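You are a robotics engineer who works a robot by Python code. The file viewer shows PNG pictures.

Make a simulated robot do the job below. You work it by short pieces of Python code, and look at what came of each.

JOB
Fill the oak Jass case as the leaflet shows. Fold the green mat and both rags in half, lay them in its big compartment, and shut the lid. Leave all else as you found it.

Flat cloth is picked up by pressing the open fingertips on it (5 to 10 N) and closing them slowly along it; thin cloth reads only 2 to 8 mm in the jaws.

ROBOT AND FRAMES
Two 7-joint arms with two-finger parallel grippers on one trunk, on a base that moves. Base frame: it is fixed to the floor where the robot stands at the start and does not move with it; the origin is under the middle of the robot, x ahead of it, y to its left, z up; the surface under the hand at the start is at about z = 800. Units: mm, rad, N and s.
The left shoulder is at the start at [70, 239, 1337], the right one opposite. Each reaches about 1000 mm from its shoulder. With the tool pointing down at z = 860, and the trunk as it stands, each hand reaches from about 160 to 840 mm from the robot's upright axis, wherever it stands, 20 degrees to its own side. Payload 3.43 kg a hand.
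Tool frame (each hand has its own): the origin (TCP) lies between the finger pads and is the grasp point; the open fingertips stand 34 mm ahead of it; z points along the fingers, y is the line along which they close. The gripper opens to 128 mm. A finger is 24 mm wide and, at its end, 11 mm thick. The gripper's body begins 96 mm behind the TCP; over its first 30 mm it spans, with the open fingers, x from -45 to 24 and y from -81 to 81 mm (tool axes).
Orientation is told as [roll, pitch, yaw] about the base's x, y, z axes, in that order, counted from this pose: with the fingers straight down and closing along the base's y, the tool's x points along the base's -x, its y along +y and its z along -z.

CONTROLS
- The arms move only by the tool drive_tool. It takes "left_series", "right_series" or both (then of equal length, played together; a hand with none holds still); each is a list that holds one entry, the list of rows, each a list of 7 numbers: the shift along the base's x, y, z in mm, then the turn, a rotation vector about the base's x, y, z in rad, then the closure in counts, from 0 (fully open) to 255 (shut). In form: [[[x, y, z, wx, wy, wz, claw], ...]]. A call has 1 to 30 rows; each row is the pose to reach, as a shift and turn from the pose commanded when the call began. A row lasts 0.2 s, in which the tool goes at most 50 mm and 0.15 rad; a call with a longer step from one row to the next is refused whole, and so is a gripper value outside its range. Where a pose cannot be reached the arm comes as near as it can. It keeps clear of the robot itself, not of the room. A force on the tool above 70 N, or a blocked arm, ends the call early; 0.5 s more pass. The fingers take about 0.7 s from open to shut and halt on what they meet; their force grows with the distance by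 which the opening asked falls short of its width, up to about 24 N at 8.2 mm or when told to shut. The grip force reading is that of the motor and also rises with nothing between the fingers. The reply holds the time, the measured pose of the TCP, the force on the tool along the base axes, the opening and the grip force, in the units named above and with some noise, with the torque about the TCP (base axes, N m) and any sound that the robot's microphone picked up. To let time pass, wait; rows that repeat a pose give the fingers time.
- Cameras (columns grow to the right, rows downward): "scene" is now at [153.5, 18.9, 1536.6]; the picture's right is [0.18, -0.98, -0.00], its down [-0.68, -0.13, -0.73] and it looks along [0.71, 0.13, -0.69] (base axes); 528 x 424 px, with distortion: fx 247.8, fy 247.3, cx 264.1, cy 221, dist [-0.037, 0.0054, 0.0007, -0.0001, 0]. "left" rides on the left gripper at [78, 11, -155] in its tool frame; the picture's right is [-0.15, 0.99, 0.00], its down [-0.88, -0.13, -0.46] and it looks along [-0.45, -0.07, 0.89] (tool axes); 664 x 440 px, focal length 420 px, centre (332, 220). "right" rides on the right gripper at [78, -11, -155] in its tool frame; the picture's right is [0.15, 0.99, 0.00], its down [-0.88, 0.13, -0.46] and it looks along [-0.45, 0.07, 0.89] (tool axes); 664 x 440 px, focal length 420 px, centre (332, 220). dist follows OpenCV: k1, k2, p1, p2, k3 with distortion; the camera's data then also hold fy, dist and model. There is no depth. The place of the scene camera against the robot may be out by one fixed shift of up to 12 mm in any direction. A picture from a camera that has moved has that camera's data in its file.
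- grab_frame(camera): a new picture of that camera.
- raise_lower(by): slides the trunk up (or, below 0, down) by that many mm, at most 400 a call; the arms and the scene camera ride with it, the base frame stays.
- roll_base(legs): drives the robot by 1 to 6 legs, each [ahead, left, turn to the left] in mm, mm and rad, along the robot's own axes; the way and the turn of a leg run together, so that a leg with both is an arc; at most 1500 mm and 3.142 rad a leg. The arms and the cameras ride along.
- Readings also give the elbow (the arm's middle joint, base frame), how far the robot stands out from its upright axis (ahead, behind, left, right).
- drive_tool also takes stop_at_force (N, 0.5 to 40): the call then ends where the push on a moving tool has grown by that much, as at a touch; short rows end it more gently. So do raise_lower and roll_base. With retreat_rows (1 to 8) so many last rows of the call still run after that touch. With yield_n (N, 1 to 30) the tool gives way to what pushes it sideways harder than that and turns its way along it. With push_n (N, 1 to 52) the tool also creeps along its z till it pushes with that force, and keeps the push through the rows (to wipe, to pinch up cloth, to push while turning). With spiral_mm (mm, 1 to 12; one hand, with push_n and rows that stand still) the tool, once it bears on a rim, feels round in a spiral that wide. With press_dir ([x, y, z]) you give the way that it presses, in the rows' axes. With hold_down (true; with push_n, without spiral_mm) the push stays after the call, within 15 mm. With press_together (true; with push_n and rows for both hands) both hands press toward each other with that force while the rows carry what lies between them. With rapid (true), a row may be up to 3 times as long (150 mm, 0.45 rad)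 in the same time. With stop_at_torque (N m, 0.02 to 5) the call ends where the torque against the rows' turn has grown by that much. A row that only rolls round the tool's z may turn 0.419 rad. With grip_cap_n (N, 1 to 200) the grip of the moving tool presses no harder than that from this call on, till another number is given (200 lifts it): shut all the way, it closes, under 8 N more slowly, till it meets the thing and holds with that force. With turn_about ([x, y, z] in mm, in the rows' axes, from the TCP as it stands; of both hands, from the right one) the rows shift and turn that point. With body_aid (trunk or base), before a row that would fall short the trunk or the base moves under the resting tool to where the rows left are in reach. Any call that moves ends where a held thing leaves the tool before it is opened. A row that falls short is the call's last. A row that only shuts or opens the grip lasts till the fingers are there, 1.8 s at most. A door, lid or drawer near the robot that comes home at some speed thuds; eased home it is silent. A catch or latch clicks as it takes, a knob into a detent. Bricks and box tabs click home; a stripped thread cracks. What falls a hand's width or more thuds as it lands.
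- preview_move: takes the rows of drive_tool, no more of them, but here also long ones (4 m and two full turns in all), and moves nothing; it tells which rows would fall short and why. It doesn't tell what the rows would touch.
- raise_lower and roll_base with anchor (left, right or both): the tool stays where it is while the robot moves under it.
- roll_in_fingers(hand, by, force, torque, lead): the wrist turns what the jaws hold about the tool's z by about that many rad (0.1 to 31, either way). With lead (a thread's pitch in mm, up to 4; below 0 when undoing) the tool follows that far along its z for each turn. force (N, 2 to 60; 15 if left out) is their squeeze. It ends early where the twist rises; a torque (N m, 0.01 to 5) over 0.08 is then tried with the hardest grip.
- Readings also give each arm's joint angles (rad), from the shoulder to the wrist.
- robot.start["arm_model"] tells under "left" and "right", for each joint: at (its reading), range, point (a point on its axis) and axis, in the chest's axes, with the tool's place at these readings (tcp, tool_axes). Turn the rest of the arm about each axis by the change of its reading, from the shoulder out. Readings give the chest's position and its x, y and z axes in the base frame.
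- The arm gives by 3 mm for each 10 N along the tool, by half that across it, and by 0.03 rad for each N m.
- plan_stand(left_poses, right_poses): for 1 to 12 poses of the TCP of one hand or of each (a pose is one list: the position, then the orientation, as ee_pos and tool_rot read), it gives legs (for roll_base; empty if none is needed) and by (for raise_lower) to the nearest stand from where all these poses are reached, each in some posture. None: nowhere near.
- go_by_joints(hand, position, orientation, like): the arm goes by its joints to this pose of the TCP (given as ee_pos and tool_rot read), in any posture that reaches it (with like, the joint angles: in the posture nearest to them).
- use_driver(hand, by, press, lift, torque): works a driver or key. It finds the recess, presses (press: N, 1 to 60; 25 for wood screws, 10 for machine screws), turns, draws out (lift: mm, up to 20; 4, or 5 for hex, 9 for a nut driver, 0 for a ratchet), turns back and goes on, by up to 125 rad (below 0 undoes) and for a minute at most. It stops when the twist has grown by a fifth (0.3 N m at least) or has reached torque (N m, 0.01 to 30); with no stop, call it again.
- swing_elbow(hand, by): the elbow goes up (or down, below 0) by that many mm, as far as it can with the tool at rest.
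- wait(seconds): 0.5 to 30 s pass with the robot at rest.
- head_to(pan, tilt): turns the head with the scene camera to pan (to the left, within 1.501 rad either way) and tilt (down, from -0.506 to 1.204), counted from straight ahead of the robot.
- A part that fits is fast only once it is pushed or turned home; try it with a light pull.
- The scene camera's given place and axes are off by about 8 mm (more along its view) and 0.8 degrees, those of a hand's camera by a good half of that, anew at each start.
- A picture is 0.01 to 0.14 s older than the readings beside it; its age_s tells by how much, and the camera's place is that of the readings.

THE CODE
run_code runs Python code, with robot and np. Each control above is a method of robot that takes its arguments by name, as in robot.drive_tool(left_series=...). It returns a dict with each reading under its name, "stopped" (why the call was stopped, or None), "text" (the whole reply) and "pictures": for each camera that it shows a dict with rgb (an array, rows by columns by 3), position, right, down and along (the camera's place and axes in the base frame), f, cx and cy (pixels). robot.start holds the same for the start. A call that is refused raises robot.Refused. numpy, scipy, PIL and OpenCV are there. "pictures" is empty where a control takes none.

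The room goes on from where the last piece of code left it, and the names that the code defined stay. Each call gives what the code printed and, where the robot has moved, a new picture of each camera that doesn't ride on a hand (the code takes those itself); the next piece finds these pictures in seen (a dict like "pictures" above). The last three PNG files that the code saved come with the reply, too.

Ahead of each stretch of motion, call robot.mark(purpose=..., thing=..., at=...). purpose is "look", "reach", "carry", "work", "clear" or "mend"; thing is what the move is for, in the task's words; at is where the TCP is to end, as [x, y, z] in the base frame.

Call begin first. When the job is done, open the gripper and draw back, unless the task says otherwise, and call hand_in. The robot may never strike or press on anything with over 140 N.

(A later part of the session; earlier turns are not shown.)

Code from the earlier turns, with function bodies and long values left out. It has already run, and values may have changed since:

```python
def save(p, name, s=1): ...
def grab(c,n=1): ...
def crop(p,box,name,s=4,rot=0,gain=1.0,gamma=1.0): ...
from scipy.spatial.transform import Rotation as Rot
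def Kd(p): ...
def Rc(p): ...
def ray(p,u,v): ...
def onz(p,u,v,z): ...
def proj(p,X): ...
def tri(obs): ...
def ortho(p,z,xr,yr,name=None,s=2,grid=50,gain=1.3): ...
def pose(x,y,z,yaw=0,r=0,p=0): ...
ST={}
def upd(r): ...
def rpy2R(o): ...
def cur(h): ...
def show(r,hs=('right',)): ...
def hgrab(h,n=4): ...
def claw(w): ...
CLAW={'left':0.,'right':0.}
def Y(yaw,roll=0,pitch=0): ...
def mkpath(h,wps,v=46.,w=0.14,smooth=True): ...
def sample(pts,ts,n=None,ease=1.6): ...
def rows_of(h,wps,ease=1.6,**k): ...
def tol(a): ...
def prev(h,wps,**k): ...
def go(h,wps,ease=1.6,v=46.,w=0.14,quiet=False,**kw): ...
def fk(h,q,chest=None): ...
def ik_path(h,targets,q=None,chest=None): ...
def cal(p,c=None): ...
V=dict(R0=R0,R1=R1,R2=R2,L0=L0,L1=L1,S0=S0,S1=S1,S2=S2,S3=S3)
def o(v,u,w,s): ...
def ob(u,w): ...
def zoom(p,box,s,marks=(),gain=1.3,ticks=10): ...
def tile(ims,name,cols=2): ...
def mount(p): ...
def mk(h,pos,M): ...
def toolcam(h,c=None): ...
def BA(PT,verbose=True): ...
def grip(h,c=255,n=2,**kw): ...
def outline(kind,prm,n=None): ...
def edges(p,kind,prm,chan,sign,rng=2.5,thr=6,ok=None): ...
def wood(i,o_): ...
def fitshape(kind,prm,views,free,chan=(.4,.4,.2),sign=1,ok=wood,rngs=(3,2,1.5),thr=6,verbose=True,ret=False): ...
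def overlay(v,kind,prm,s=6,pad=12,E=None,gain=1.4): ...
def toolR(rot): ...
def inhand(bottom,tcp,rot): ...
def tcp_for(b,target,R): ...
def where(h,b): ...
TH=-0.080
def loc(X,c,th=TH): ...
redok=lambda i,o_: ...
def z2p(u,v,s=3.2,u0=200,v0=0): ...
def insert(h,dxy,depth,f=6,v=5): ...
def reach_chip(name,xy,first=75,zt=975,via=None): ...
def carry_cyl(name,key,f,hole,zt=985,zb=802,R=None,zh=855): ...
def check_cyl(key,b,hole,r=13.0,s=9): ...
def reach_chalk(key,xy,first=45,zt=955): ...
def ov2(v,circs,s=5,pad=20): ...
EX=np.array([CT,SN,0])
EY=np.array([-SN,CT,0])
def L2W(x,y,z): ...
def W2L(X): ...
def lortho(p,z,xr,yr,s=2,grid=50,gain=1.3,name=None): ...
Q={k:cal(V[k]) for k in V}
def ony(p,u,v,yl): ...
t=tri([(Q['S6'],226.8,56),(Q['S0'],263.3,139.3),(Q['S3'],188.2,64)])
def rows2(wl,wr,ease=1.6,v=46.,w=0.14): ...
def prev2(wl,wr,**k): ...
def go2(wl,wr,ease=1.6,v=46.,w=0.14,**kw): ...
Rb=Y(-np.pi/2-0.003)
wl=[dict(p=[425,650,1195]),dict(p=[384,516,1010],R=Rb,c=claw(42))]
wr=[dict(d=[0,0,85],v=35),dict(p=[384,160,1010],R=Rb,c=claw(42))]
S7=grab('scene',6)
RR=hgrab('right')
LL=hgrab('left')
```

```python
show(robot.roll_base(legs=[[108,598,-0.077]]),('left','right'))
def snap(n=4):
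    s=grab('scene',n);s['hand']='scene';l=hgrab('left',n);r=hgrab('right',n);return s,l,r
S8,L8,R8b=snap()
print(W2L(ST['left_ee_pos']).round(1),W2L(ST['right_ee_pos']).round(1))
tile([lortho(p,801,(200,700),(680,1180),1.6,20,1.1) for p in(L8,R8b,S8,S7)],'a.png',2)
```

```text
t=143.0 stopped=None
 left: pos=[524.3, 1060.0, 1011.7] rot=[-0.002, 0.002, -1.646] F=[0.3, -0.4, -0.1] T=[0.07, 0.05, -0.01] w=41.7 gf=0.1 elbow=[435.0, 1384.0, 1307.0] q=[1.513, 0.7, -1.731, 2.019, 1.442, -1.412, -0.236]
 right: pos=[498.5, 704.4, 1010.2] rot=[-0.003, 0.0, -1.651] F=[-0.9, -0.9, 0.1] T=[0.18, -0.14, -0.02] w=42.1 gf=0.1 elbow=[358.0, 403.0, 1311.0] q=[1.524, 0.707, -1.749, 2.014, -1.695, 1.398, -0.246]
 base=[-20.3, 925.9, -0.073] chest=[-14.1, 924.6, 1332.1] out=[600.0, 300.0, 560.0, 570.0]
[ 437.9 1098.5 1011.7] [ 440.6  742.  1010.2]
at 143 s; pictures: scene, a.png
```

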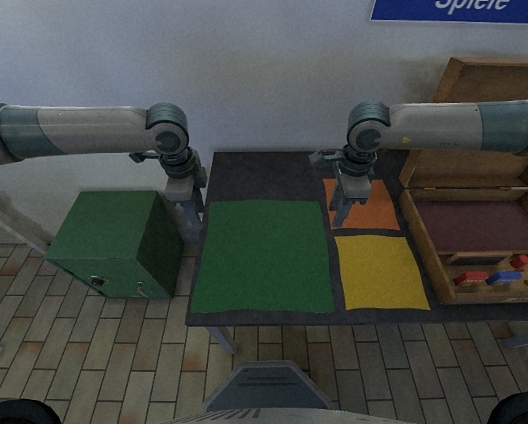

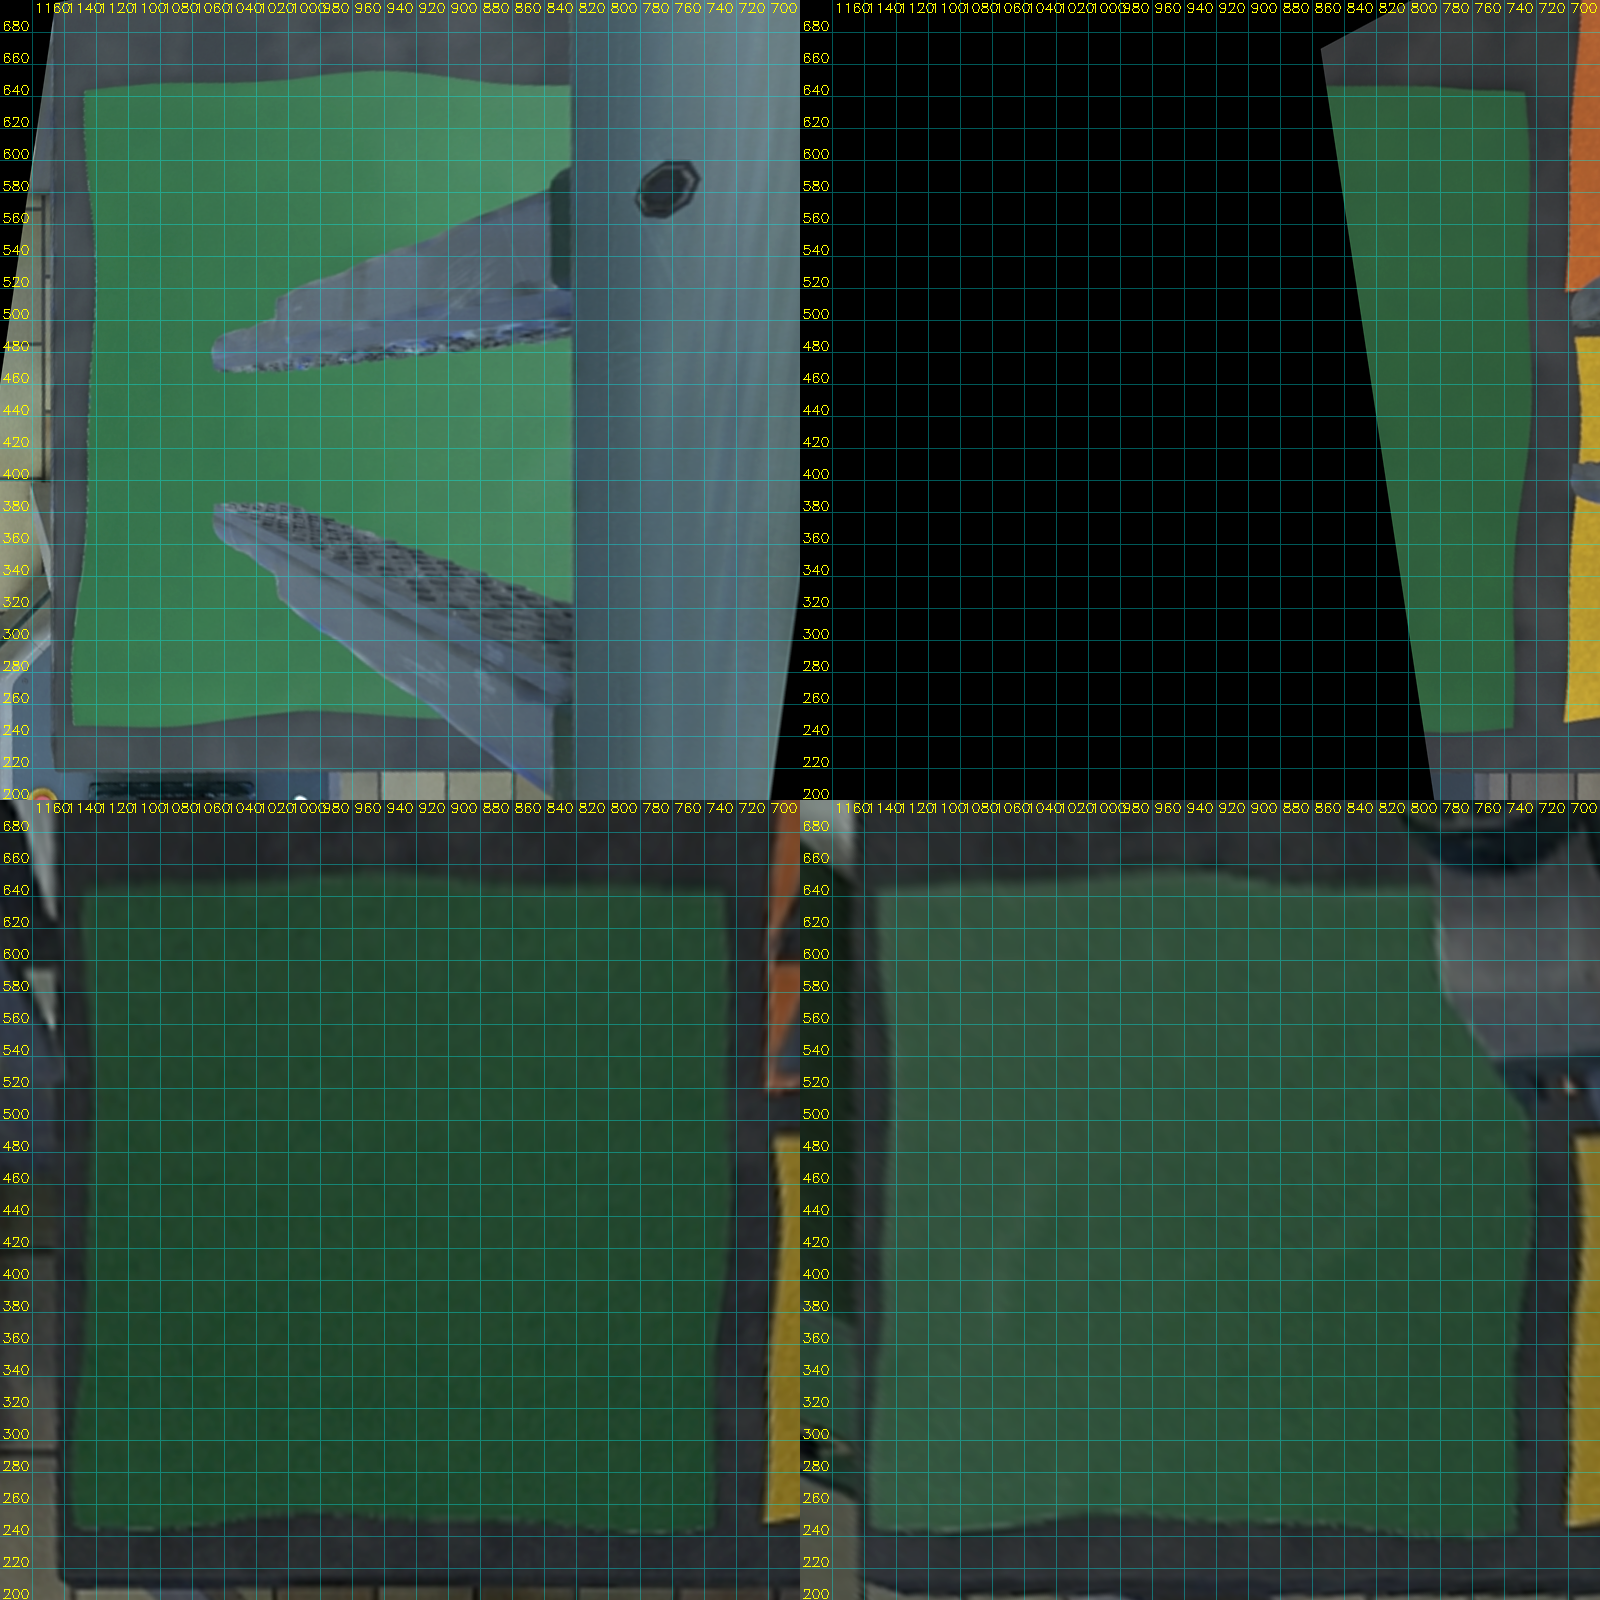

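```python
Rv=Y(-np.pi/2+TH)
robot.mark(purpose="reach",thing="green mat",at=L2W(444,745,835).round().tolist())
go2([dict(p=L2W(445.5,1101,870),R=Rv,c=claw(44)),dict(p=L2W(445.5,1101,841),v=18)],[dict(p=L2W(444,745,870),R=Rv,c=claw(44)),dict(p=L2W(444,745,841),v=18)])
def still2(cs,**kw):
    rows=[[[0,0,0,0,0,0,float(c)] for c in cs]]
    r=robot.drive_tool(left_series=rows,right_series=rows,**kw); CLAW['left']=CLAW['right']=float(cs[-1]); return show(r,('left','right'))
still2([claw(44)]*5,push_n=7)
s,l,r_=snap(2)
tile([zoom(l,(150,0,550,350),2,ticks=0,gain=1.1),zoom(r_,(150,0,550,350),2,ticks=0,gain=1.1)],'a.png')
```

```text
t=144.8 stopped=None
 left: pos=[532.9, 1063.5, 840.5] rot=[-0.002, 0.002, -1.646] F=[-0.2, -0.8, -0.1] T=[0.15, -0.05, 0.01] w=44.9 gf=0.0 elbow=[431.0, 1359.0, 1211.0] q=[1.257, 0.627, -1.838, 1.792, 1.197, -1.204, -0.297]
 right: pos=[502.7, 708.4, 841.3] rot=[-0.002, -0.002, -1.649] F=[-0.6, 0.0, 1.0] T=[0.02, -0.12, -0.02] w=45.2 gf=0.1 elbow=[360.0, 432.0, 1215.0] q=[1.269, 0.625, -1.855, 1.803, -1.943, 1.196, -0.283]
  left joints allow a turn about the tool's z of: [2.793, -3.491]
  right joints allow a turn about the tool's z of: [3.491, -2.793]
 base=[-20.3, 926.1, -0.073] chest=[-13.3, 926.5, 1332.2] out=[610.0, 300.0, 540.0, 540.0]
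t=146.4 stopped=None
 left: pos=[533.1, 1063.2, 836.3] rot=[0.0, 0.004, -1.651] F=[-0.8, 1.2, 7.9] T=[0.09, -0.12, 0.08] w=42.5 gf=2.0 elbow=[431.0, 1357.0, 1208.0] q=[1.248, 0.621, -1.838, 1.78, 1.192, -1.199, -0.307]
 right: pos=[502.3, 708.7, 835.3] rot=[0.0, -0.003, -1.649] F=[-0.8, -1.2, 10.2] T=[-0.07, 0.07, -0.01] w=44.1 gf=0.1 elbow=[361.0, 434.0, 1211.0] q=[1.257, 0.618, -1.857, 1.787, -1.95, 1.189, -0.288]
  left_mean force: [-0.3, 0.38, 5.2]
  right_mean force: [-0.38, -0.46, 3.73]
  left joints allow a turn about the tool's z of: [2.793, -3.491]
  right joints allow a turn about the tool's z of: [3.491, -2.793]
 base=[-20.3, 926.1, -0.073] chest=[-15.3, 926.7, 1332.4] out=[610.0, 300.0, 540.0, 540.0]
at 146 s; pictures: scene, a.png
```

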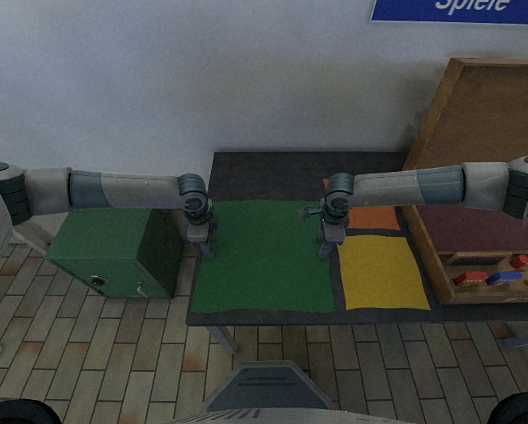

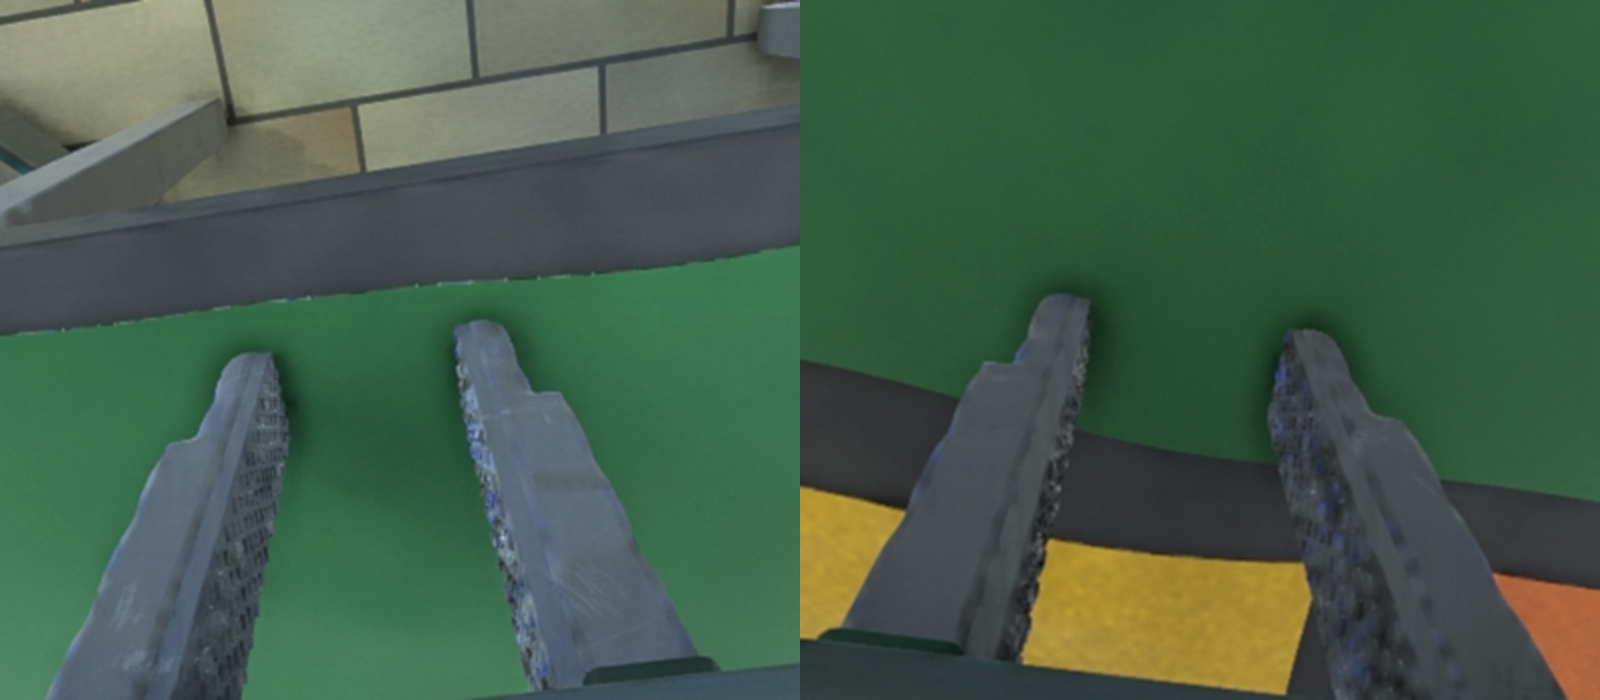

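```python
robot.mark(purpose="work",thing="green mat",at=ST['right_ee_pos'])
still2([claw(w) for w in(39,34,29,24,19,14,8,0,0)],push_n=7)
s,l,r_=snap(2)
tile([zoom(l,(150,0,550,350),2,ticks=0,gain=1.1),zoom(r_,(150,0,550,350),2,ticks=0,gain=1.3)],'a.png')
tile([lortho(s,801,(200,700),(680,1180),1.6,20,1.8)],'b.png',1)
```

```text
t=150.0 stopped=None
 left: pos=[532.7, 1062.9, 836.4] rot=[0.002, 0.0, -1.651] F=[-0.8, -0.8, 7.0] T=[0.05, 0.0, 0.02] w=2.7 gf=16.3 elbow=[430.0, 1358.0, 1208.0] q=[1.248, 0.623, -1.836, 1.784, 1.189, -1.197, -0.304]
 right: pos=[503.9, 709.2, 835.5] rot=[0.003, -0.002, -1.655] F=[1.2, 0.5, 6.6] T=[0.06, -0.12, 0.02] w=2.7 gf=16.1 elbow=[360.0, 434.0, 1211.0] q=[1.257, 0.62, -1.855, 1.787, -1.953, 1.187, -0.283]
  left_mean force: [-0.42, -0.12, 6.89]
  right_mean force: [0.67, -0.25, 6.86]
  left joints allow a turn about the tool's z of: [2.793, -3.491]
  right joints allow a turn about the tool's z of: [3.491, -2.793]
 base=[-20.3, 926.1, -0.073] chest=[-14.5, 926.6, 1332.3] out=[600.0, 300.0, 540.0, 540.0]
at 150 s; pictures: scene, a.png, b.png
```

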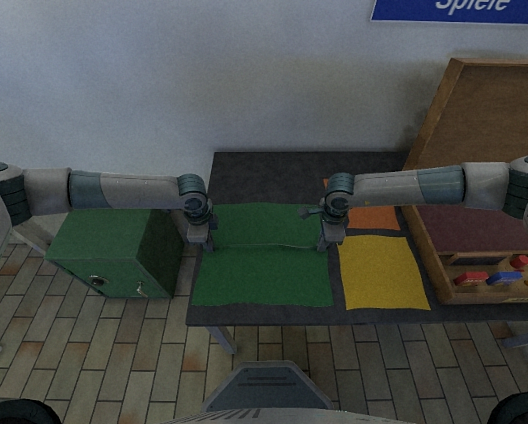

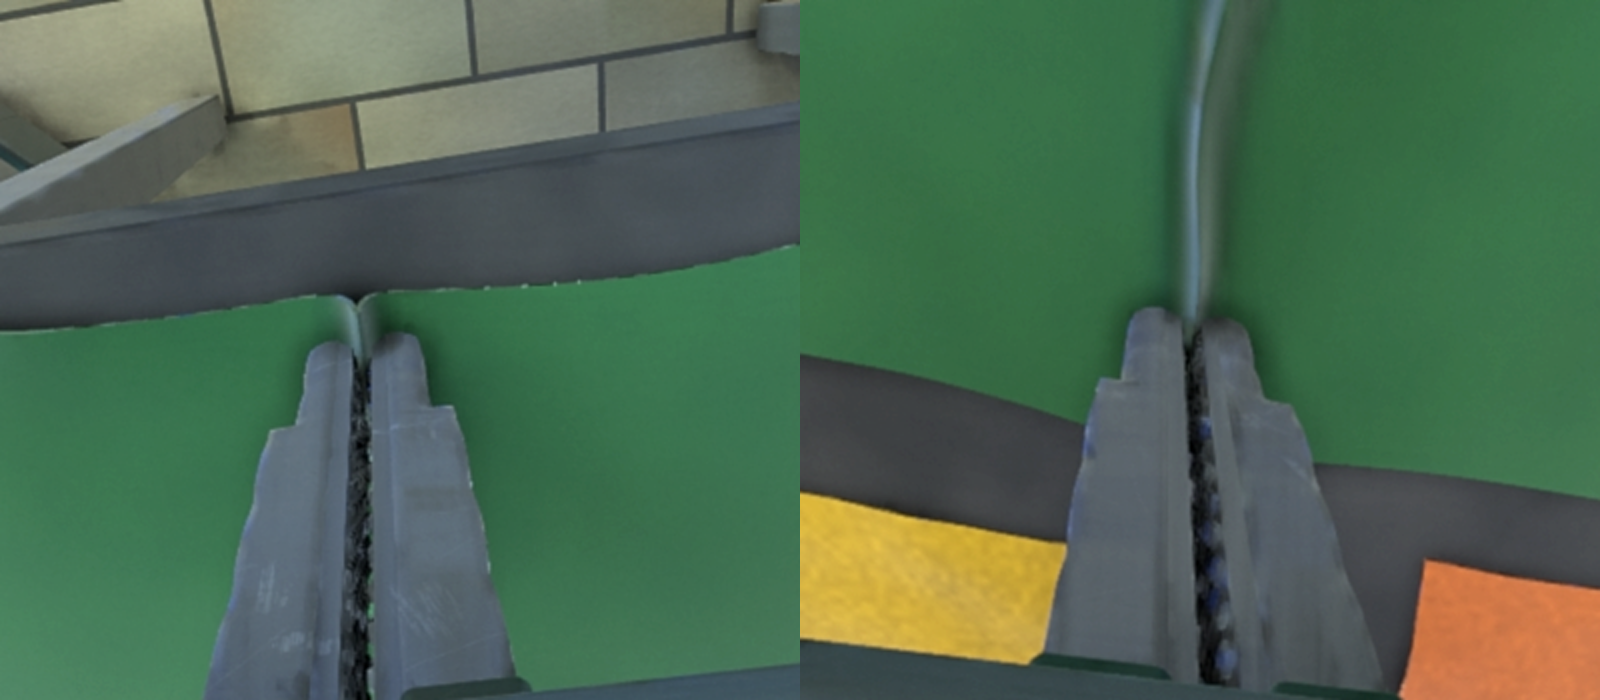

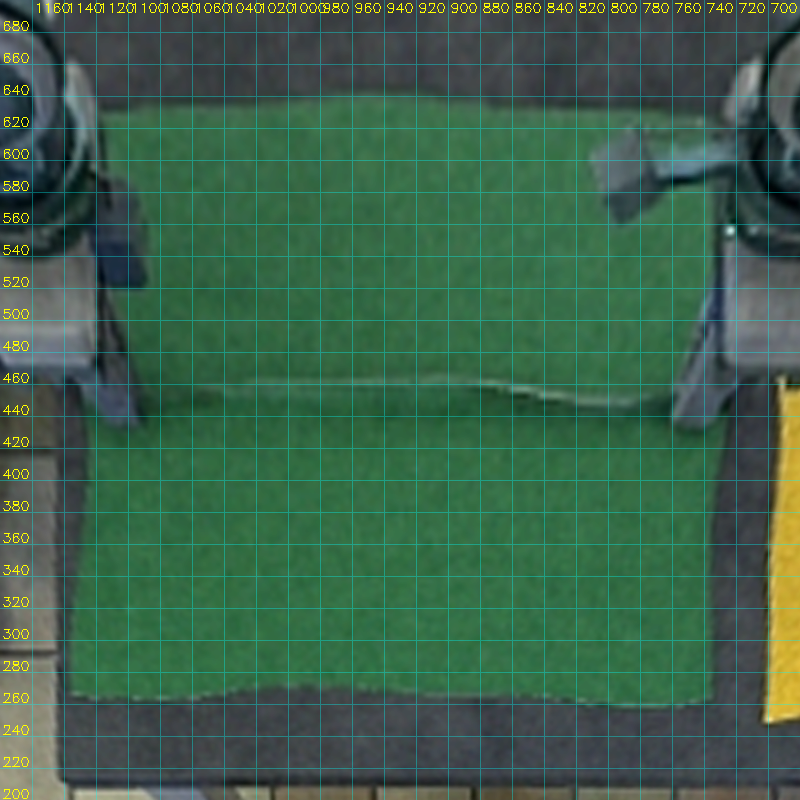

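```python
robot.mark(purpose="work",thing="green mat",at=L2W(445,744,1110).round().tolist())
go2([dict(d=[0,0,30],v=15),dict(p=L2W(445,1101.5,1110),R=Rv,v=30)],[dict(d=[0,0,30],v=15),dict(p=L2W(445,744.5,1110),R=Rv,v=30)])
s,l,r_=snap(2)
tile([zoom(l,(0,0,664,440),1.2,ticks=0,gain=1.2),zoom(r_,(0,0,664,440),1.2,ticks=0,gain=1.3)],'a.png')
crop(s,(120,80,420,340),'b.png',4,gain=1.7)
```

```text
t=153.0 stopped=None
 left: pos=[531.7, 1062.2, 1107.1] rot=[-0.003, 0.0, -1.651] F=[-0.4, -1.2, -1.0] T=[0.03, -0.07, -0.01] w=2.7 gf=17.0 elbow=[433.0, 1388.0, 1358.0] q=[1.651, 0.71, -1.639, 2.023, 1.618, -1.529, -0.265]
 right: pos=[502.2, 706.3, 1107.2] rot=[-0.002, 0.002, -1.648] F=[0.0, 0.3, -0.7] T=[0.16, 0.0, -0.02] w=2.7 gf=15.5 elbow=[354.0, 400.0, 1360.0] q=[1.66, 0.717, -1.649, 2.032, -1.522, 1.52, -0.262]
  left joints allow a turn about the tool's z of: [2.618, -3.316]
  right joints allow a turn about the tool's z of: [3.316, -2.618]
 base=[-20.3, 926.1, -0.073] chest=[-13.2, 926.5, 1332.1] out=[600.0, 300.0, 560.0, 570.0]
at 154 s; pictures: scene, a.png, b.png
```

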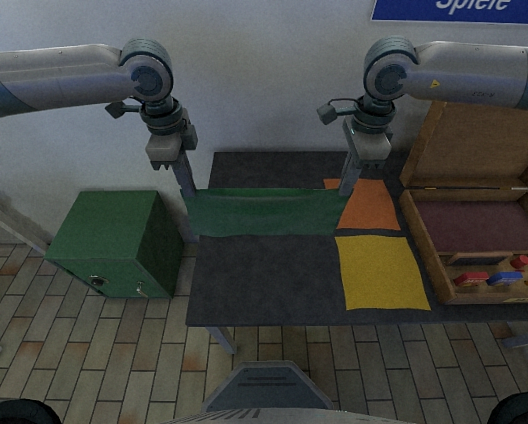

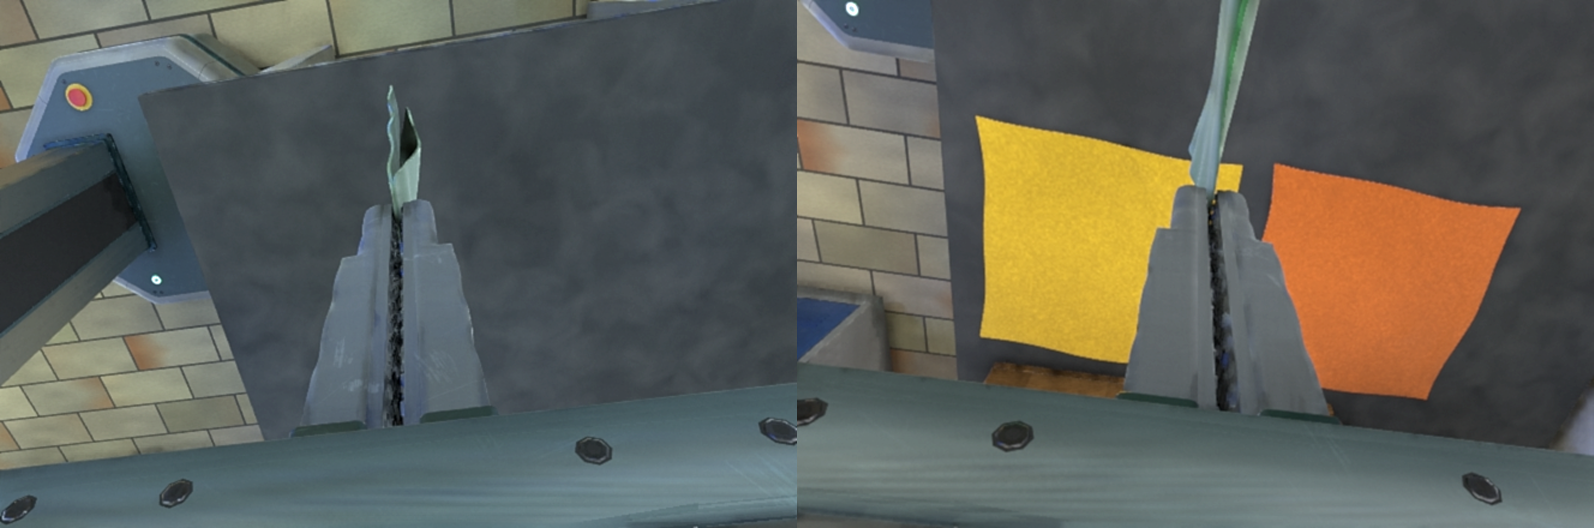

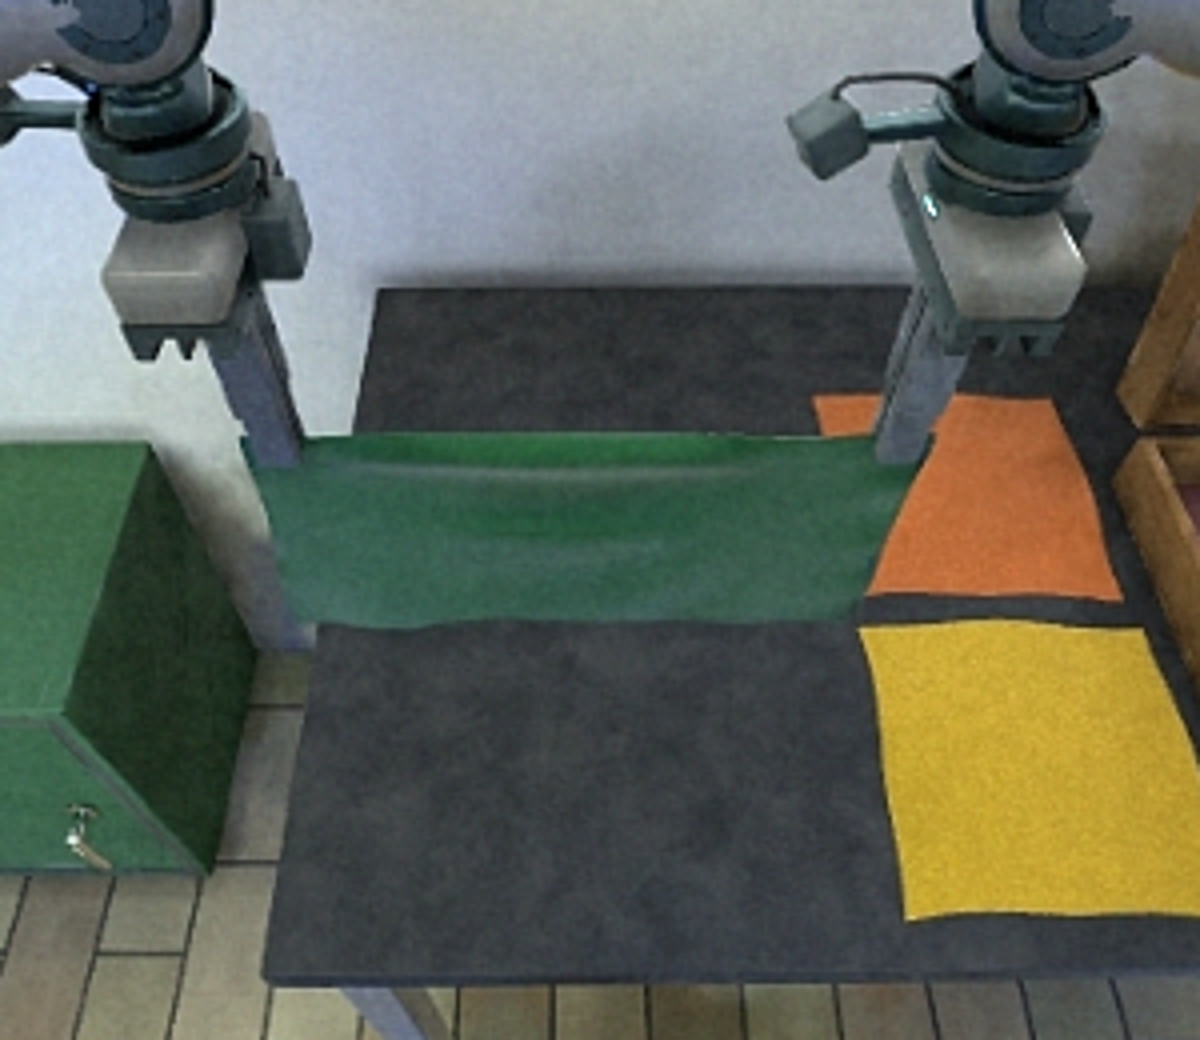

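```python
def base_local(): 
    x,y,h=ST['robot x, y, heading']; return W2L([x,y,0])[:2],h
def roll_to(xl,yl,**k):
    x,y,h=ST['robot x, y, heading']; d=L2W(xl,yl,0)[:2]-[x,y]
    a=d@[np.cos(h),np.sin(h)];l=d@[-np.sin(h),np.cos(h)]
    r=show(robot.roll_base(legs=[[float(a),float(l),0.]],**k),('left','right')); print('base local',base_local(),W2L(ST['left_ee_pos']).round(1),W2L(ST['right_ee_pos']).round(1))
print(base_local())
def onx(p,u,v,xl):
    p=cal(p);w=ray(p,u,v);o_=p['position'];return W2L(o_+w*(xl-o_@EX)/(w@EX)).round(1)
for u,v in((290,625),(400,630),(550,620),(800,622),(858,610),(243,436),(935,436),(600,433)): print(onx(s,120+u/4,80+v/4,444))
robot.mark(purpose="carry",thing="green mat",at=L2W(435,20,850).round().tolist())
roll_to(-55,199)
s,l,r_=snap(2)
crop(s,(120,80,420,340),'b.png',4,gain=1.7)
```

```text
(array([-94.24407272, 921.51579192]), -0.073)
[ 444.  1140.9  878.6]
[ 444.  1060.2  870.7]
[444.  947.7 883.2]
[444.  762.8 878. ]
[444.  723.2 893.7]
[ 444.  1118.8 1082.5]
[ 444.   719.6 1078.2]
[ 444.   913.4 1082.3]
t=158.1 stopped=None
 left: pos=[511.6, 347.8, 1106.7] rot=[-0.002, 0.0, -1.648] F=[-0.3, -1.4, -0.4] T=[-0.03, -0.04, 0.0] w=2.7 gf=16.5 elbow=[411.0, 673.0, 1357.0] q=[1.649, 0.71, -1.639, 2.023, 1.616, -1.529, -0.265]
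 right: pos=[483.1, -8.7, 1106.5] rot=[-0.002, 0.003, -1.642] F=[0.2, 1.2, -1.1] T=[0.05, 0.03, -0.01] w=2.7 gf=15.8 elbow=[337.0, -316.0, 1360.0] q=[1.658, 0.719, -1.649, 2.032, -1.522, 1.518, -0.262]
 base=[-40.5, 209.4, -0.074] chest=[-33.0, 209.3, 1332.0] out=[600.0, 300.0, 560.0, 570.0]
base local (array([-57.10460602, 205.49373219]), -0.074) [ 482.2  387.6 1106.7] [ 482.3   29.9 1106.5]
at 159 s; pictures: scene, b.png
```

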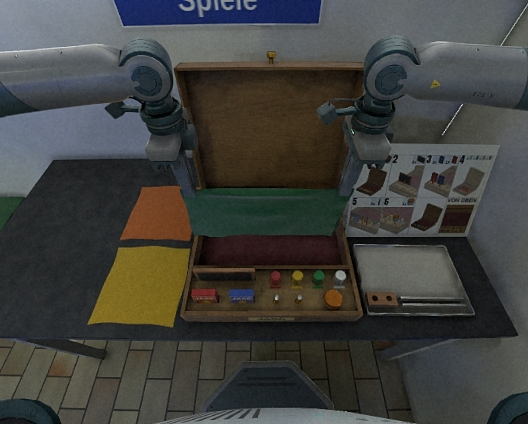

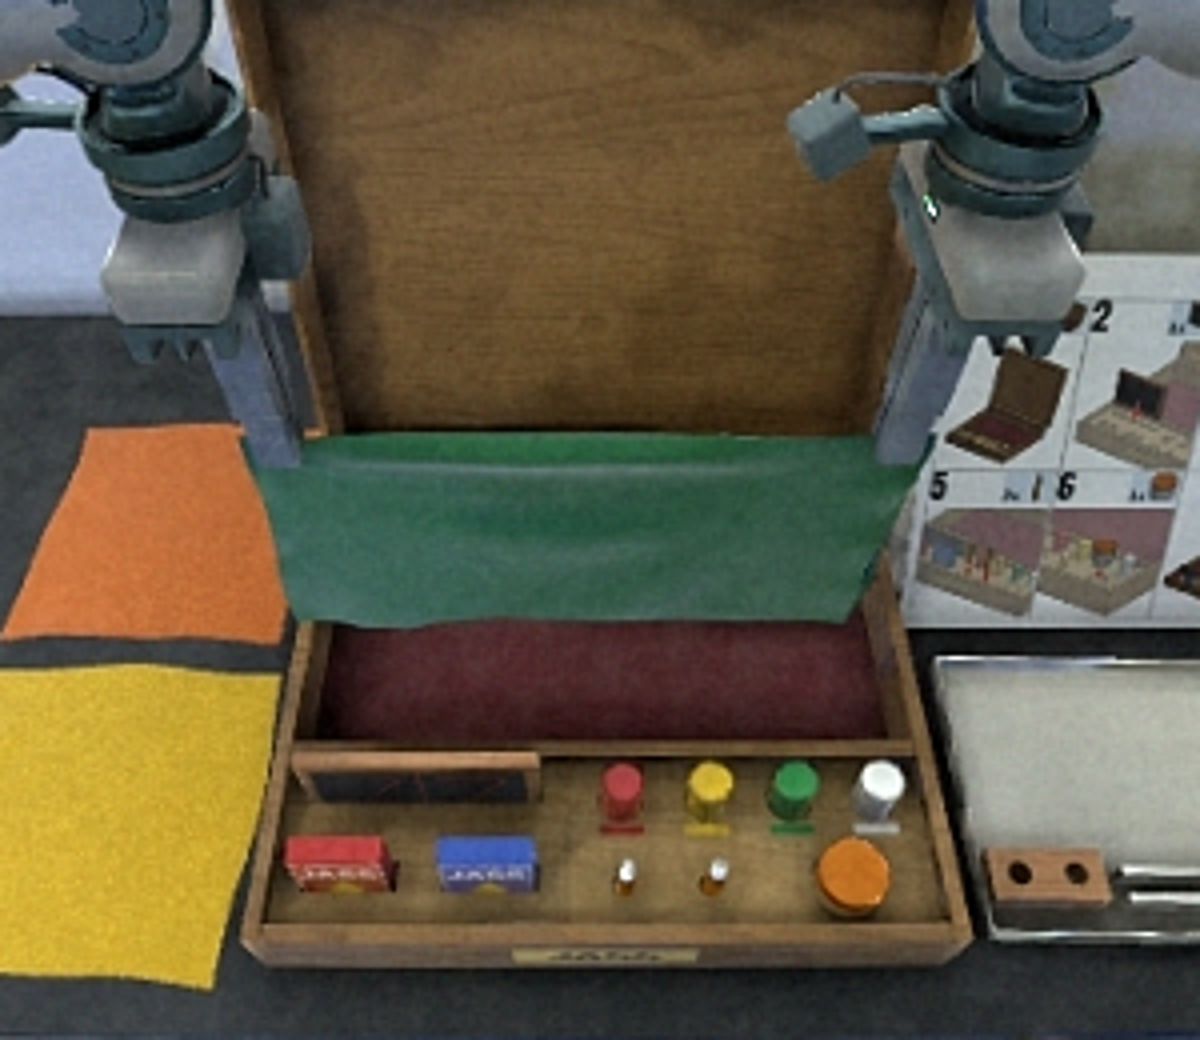

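```python
def RT(t): return Rot.from_rotvec(-t*EY)*Rv
def tip(x,y,z,t=0.,**k): return dict(p=L2W(x-34*np.sin(t),y,z+34*np.cos(t)),R=RT(t),**k)
def tipnow(h): return W2L(np.array(ST[h+'_ee_pos'])+34*toolR(ST[h+'_tool_rot'])[:,2]).round(1)
YL,YR=369.8,12.5
path=[(595,1068,0.18,26),(612,1045,0.2,18),(623,1008,0.2,15)]
wl=[tip(x,YL,z,t,v=v) for x,z,t,v in path];wr=[tip(x,YR,z,t,v=v) for x,z,t,v in path]
prev2(wl,wr,ease=2.5)
go2(wl,wr,ease=2.5)
print(tipnow('left'),tipnow('right'))
s,l,r_=snap(2)
tile([zoom(l,(150,0,550,350),2,ticks=0,gain=1.3),zoom(r_,(150,0,550,350),2,ticks=0,gain=1.3)],'a.png')
crop(s,(150,100,400,330),'b.png',4.5,gain=1.7)
```

```text
11 rows: every row is in reach
t=161.2 stopped=None
 left: pos=[643.2, 319.8, 1041.4] rot=[0.197, -0.002, -1.649] F=[0.1, -1.8, 0.3] T=[0.07, 0.06, 0.01] w=2.7 gf=16.6 elbow=[439.0, 623.0, 1319.0] q=[1.552, 0.579, -1.689, 1.7, 1.353, -1.358, -0.421]
 right: pos=[615.2, -36.4, 1041.1] rot=[0.199, 0.002, -1.653] F=[0.3, 0.3, 0.3] T=[0.25, 0.06, 0.04] w=2.7 gf=15.8 elbow=[354.0, -295.0, 1321.0] q=[1.559, 0.656, -1.698, 1.724, -1.785, 1.342, -0.459]
  left joints allow a turn about the tool's z of: [2.618, -3.491]
  right joints allow a turn about the tool's z of: [3.491, -2.443]
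 base=[-40.5, 209.4, -0.074] chest=[-32.6, 209.5, 1329.8] out=[720.0, 300.0, 520.0, 550.0]
[ 622.2  370.1 1008.1] [ 622.9   12.9 1007.8]
at 162 s; pictures: scene, a.png, b.png
```

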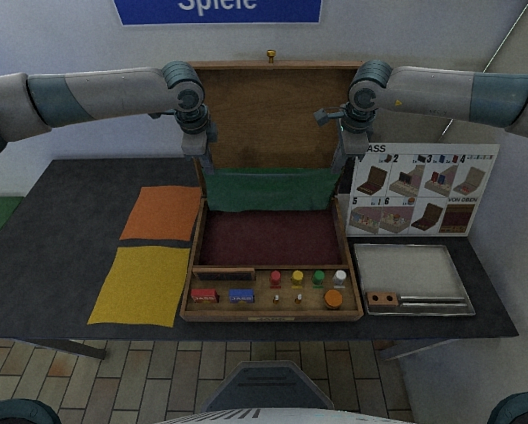

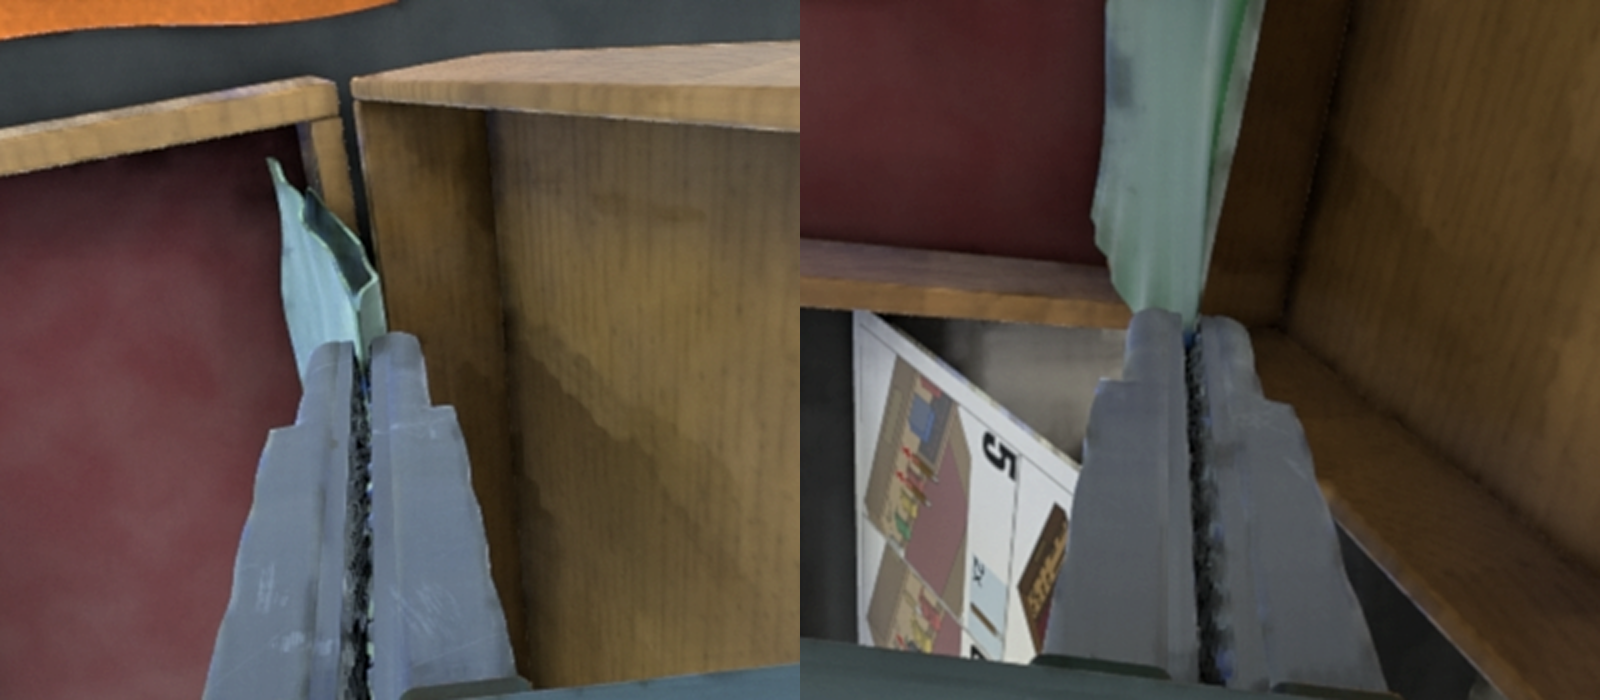

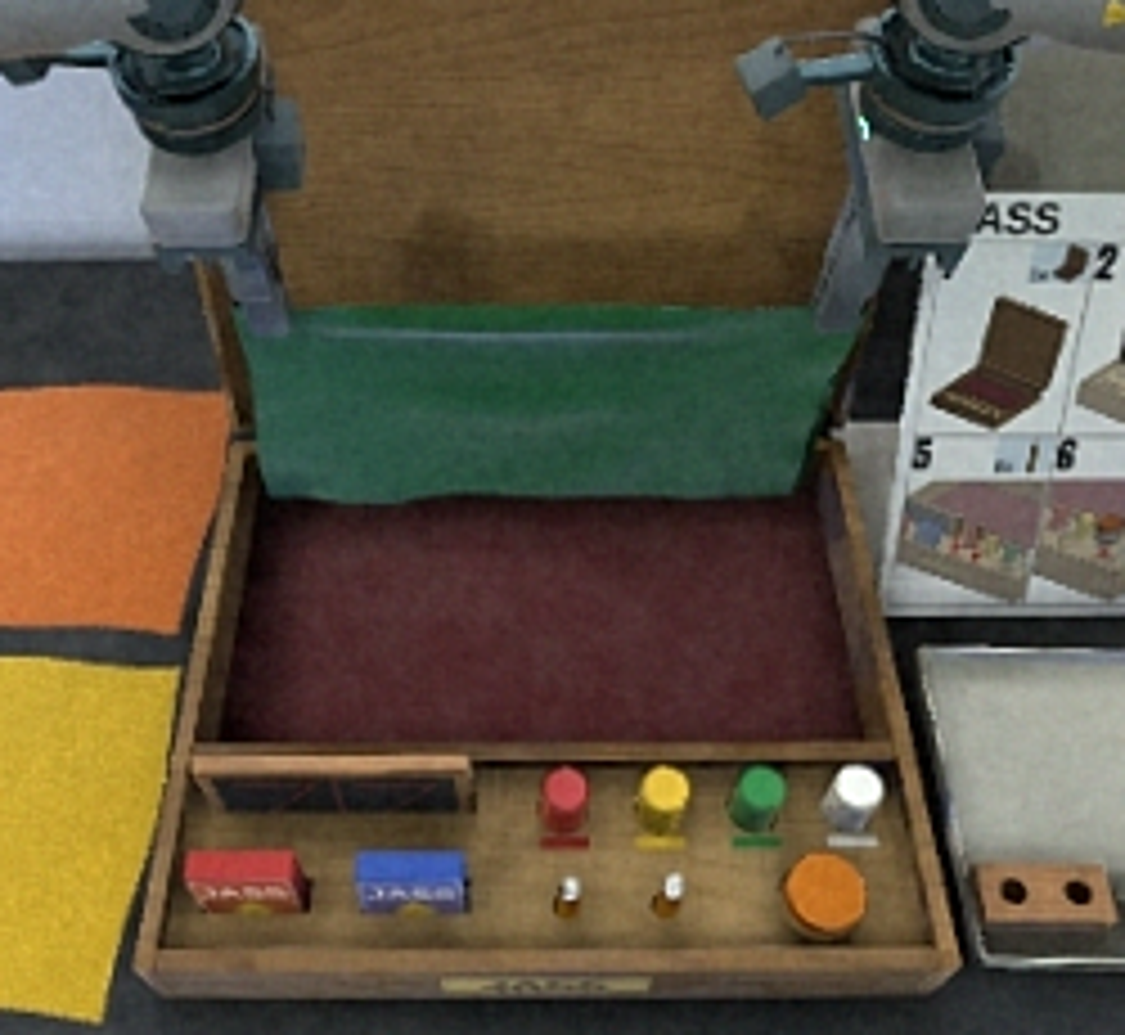

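```python
t=tri([(cal(l),285,78.5),(cal(s),150+269/4.5-.5,100+497/4.5-.5)]);print(W2L(t[0]).round(1),t[1])
for u,v in((270,497),(360,503),(480,494),(620,497),(790,494)): print(onx(s,150+u/4.5-.5,100+v/4.5-.5,620),onx(s,150+u/4.5-.5,100+v/4.5-.5,625))
for z in(808,820,830): print(W2L(onz(cal(l),285,78.5,z)).round(1),W2L(onz(cal(l),305,93.5,z)).round(1),W2L(onz(cal(r_),150+291/2,215/2,z)).round(1),W2L(onz(cal(r_),150+306/2,10/2,z)).round(1))
print(W2L(onz(cal(l),150+312/2,150/2,860)),W2L(onz(cal(l),150+303/2,150/2,808)))
```

```text
[620.1 402.7 827.2] [[-1.5, -1.8], [0.5, -0.3]]
[620.  403.9 825.9] [625.  405.7 819.6]
[620.  335.5 817.9] [625.  336.7 811.5]
[620.  242.3 828.5] [625.  242.6 822.1]
[620.  135.1 824.1] [625.  134.3 817.8]
[620.    5.  827.2] [625.    3.1 820.9]
[622.3 398.7 808. ] [637.4 383.1 808. ] [ 6.266e+02 -3.000e-01  8.080e+02] [623.6  81.5 808. ]
[621.5 400.2 820. ] [636.1 385.1 820. ] [624.9   2.4 820. ] [622.   81.5 820. ]
[620.8 401.5 830. ] [635.1 386.8 830. ] [623.4   4.6 830. ] [620.7  81.6 830. ]
[634.98516469 405.11868128 860.        ] [637.1282637  399.12436392 808.        ]
at 162 s; pictures: none, as the robot has not moved
```

```python
path=[(618,998,0.2,10),(603,986,0.2,14),(584,971,0.19,18),(562,951,0.18,20),(512,901,0.14,20),(474,861,0.1,20),(451,834,0.07,16),(436,815,0.05,10)]
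wl=[tip(x,YL,z,t,v=v) for x,z,t,v in path];wr=[tip(x,YR,z,t,v=v) for x,z,t,v in path]
go2(wl,wr,ease=1.5)
print(tipnow('left'),tipnow('right'))
s,l,r_=snap(3)
tile([zoom(l,(0,0,664,440),1.25,ticks=0,gain=1.3),zoom(r_,(0,0,664,440),1.25,ticks=0,gain=1.3)],'a.png')
crop(s,(150,130,400,330),'b.png',4.5,gain=1.7)
```

```text
t=165.8 stopped=None
 left: pos=[463.0, 333.6, 849.3] rot=[0.059, 0.002, -1.648] F=[0.0, -1.3, 0.8] T=[0.05, -0.05, 0.01] w=2.7 gf=16.1 elbow=[402.0, 650.0, 1202.0] q=[1.225, 0.642, -1.841, 1.986, 1.04, -1.26, -0.101]
 right: pos=[433.9, -22.2, 849.4] rot=[0.058, 0.002, -1.651] F=[0.5, 1.3, -0.4] T=[-0.01, 0.05, -0.01] w=2.7 gf=15.2 elbow=[312.0, -318.0, 1211.0] q=[1.232, 0.73, -1.855, 2.011, -2.103, 1.227, -0.143]
  left joints allow a turn about the tool's z of: [3.142, -3.84]
  right joints allow a turn about the tool's z of: [3.84, -3.142]
 base=[-40.5, 209.4, -0.074] chest=[-33.6, 209.5, 1332.0] out=[550.0, 300.0, 550.0, 580.0]
[436.9 369.6 815.4] [436.3  12.6 815.5]
at 166 s; pictures: scene, a.png, b.png
```

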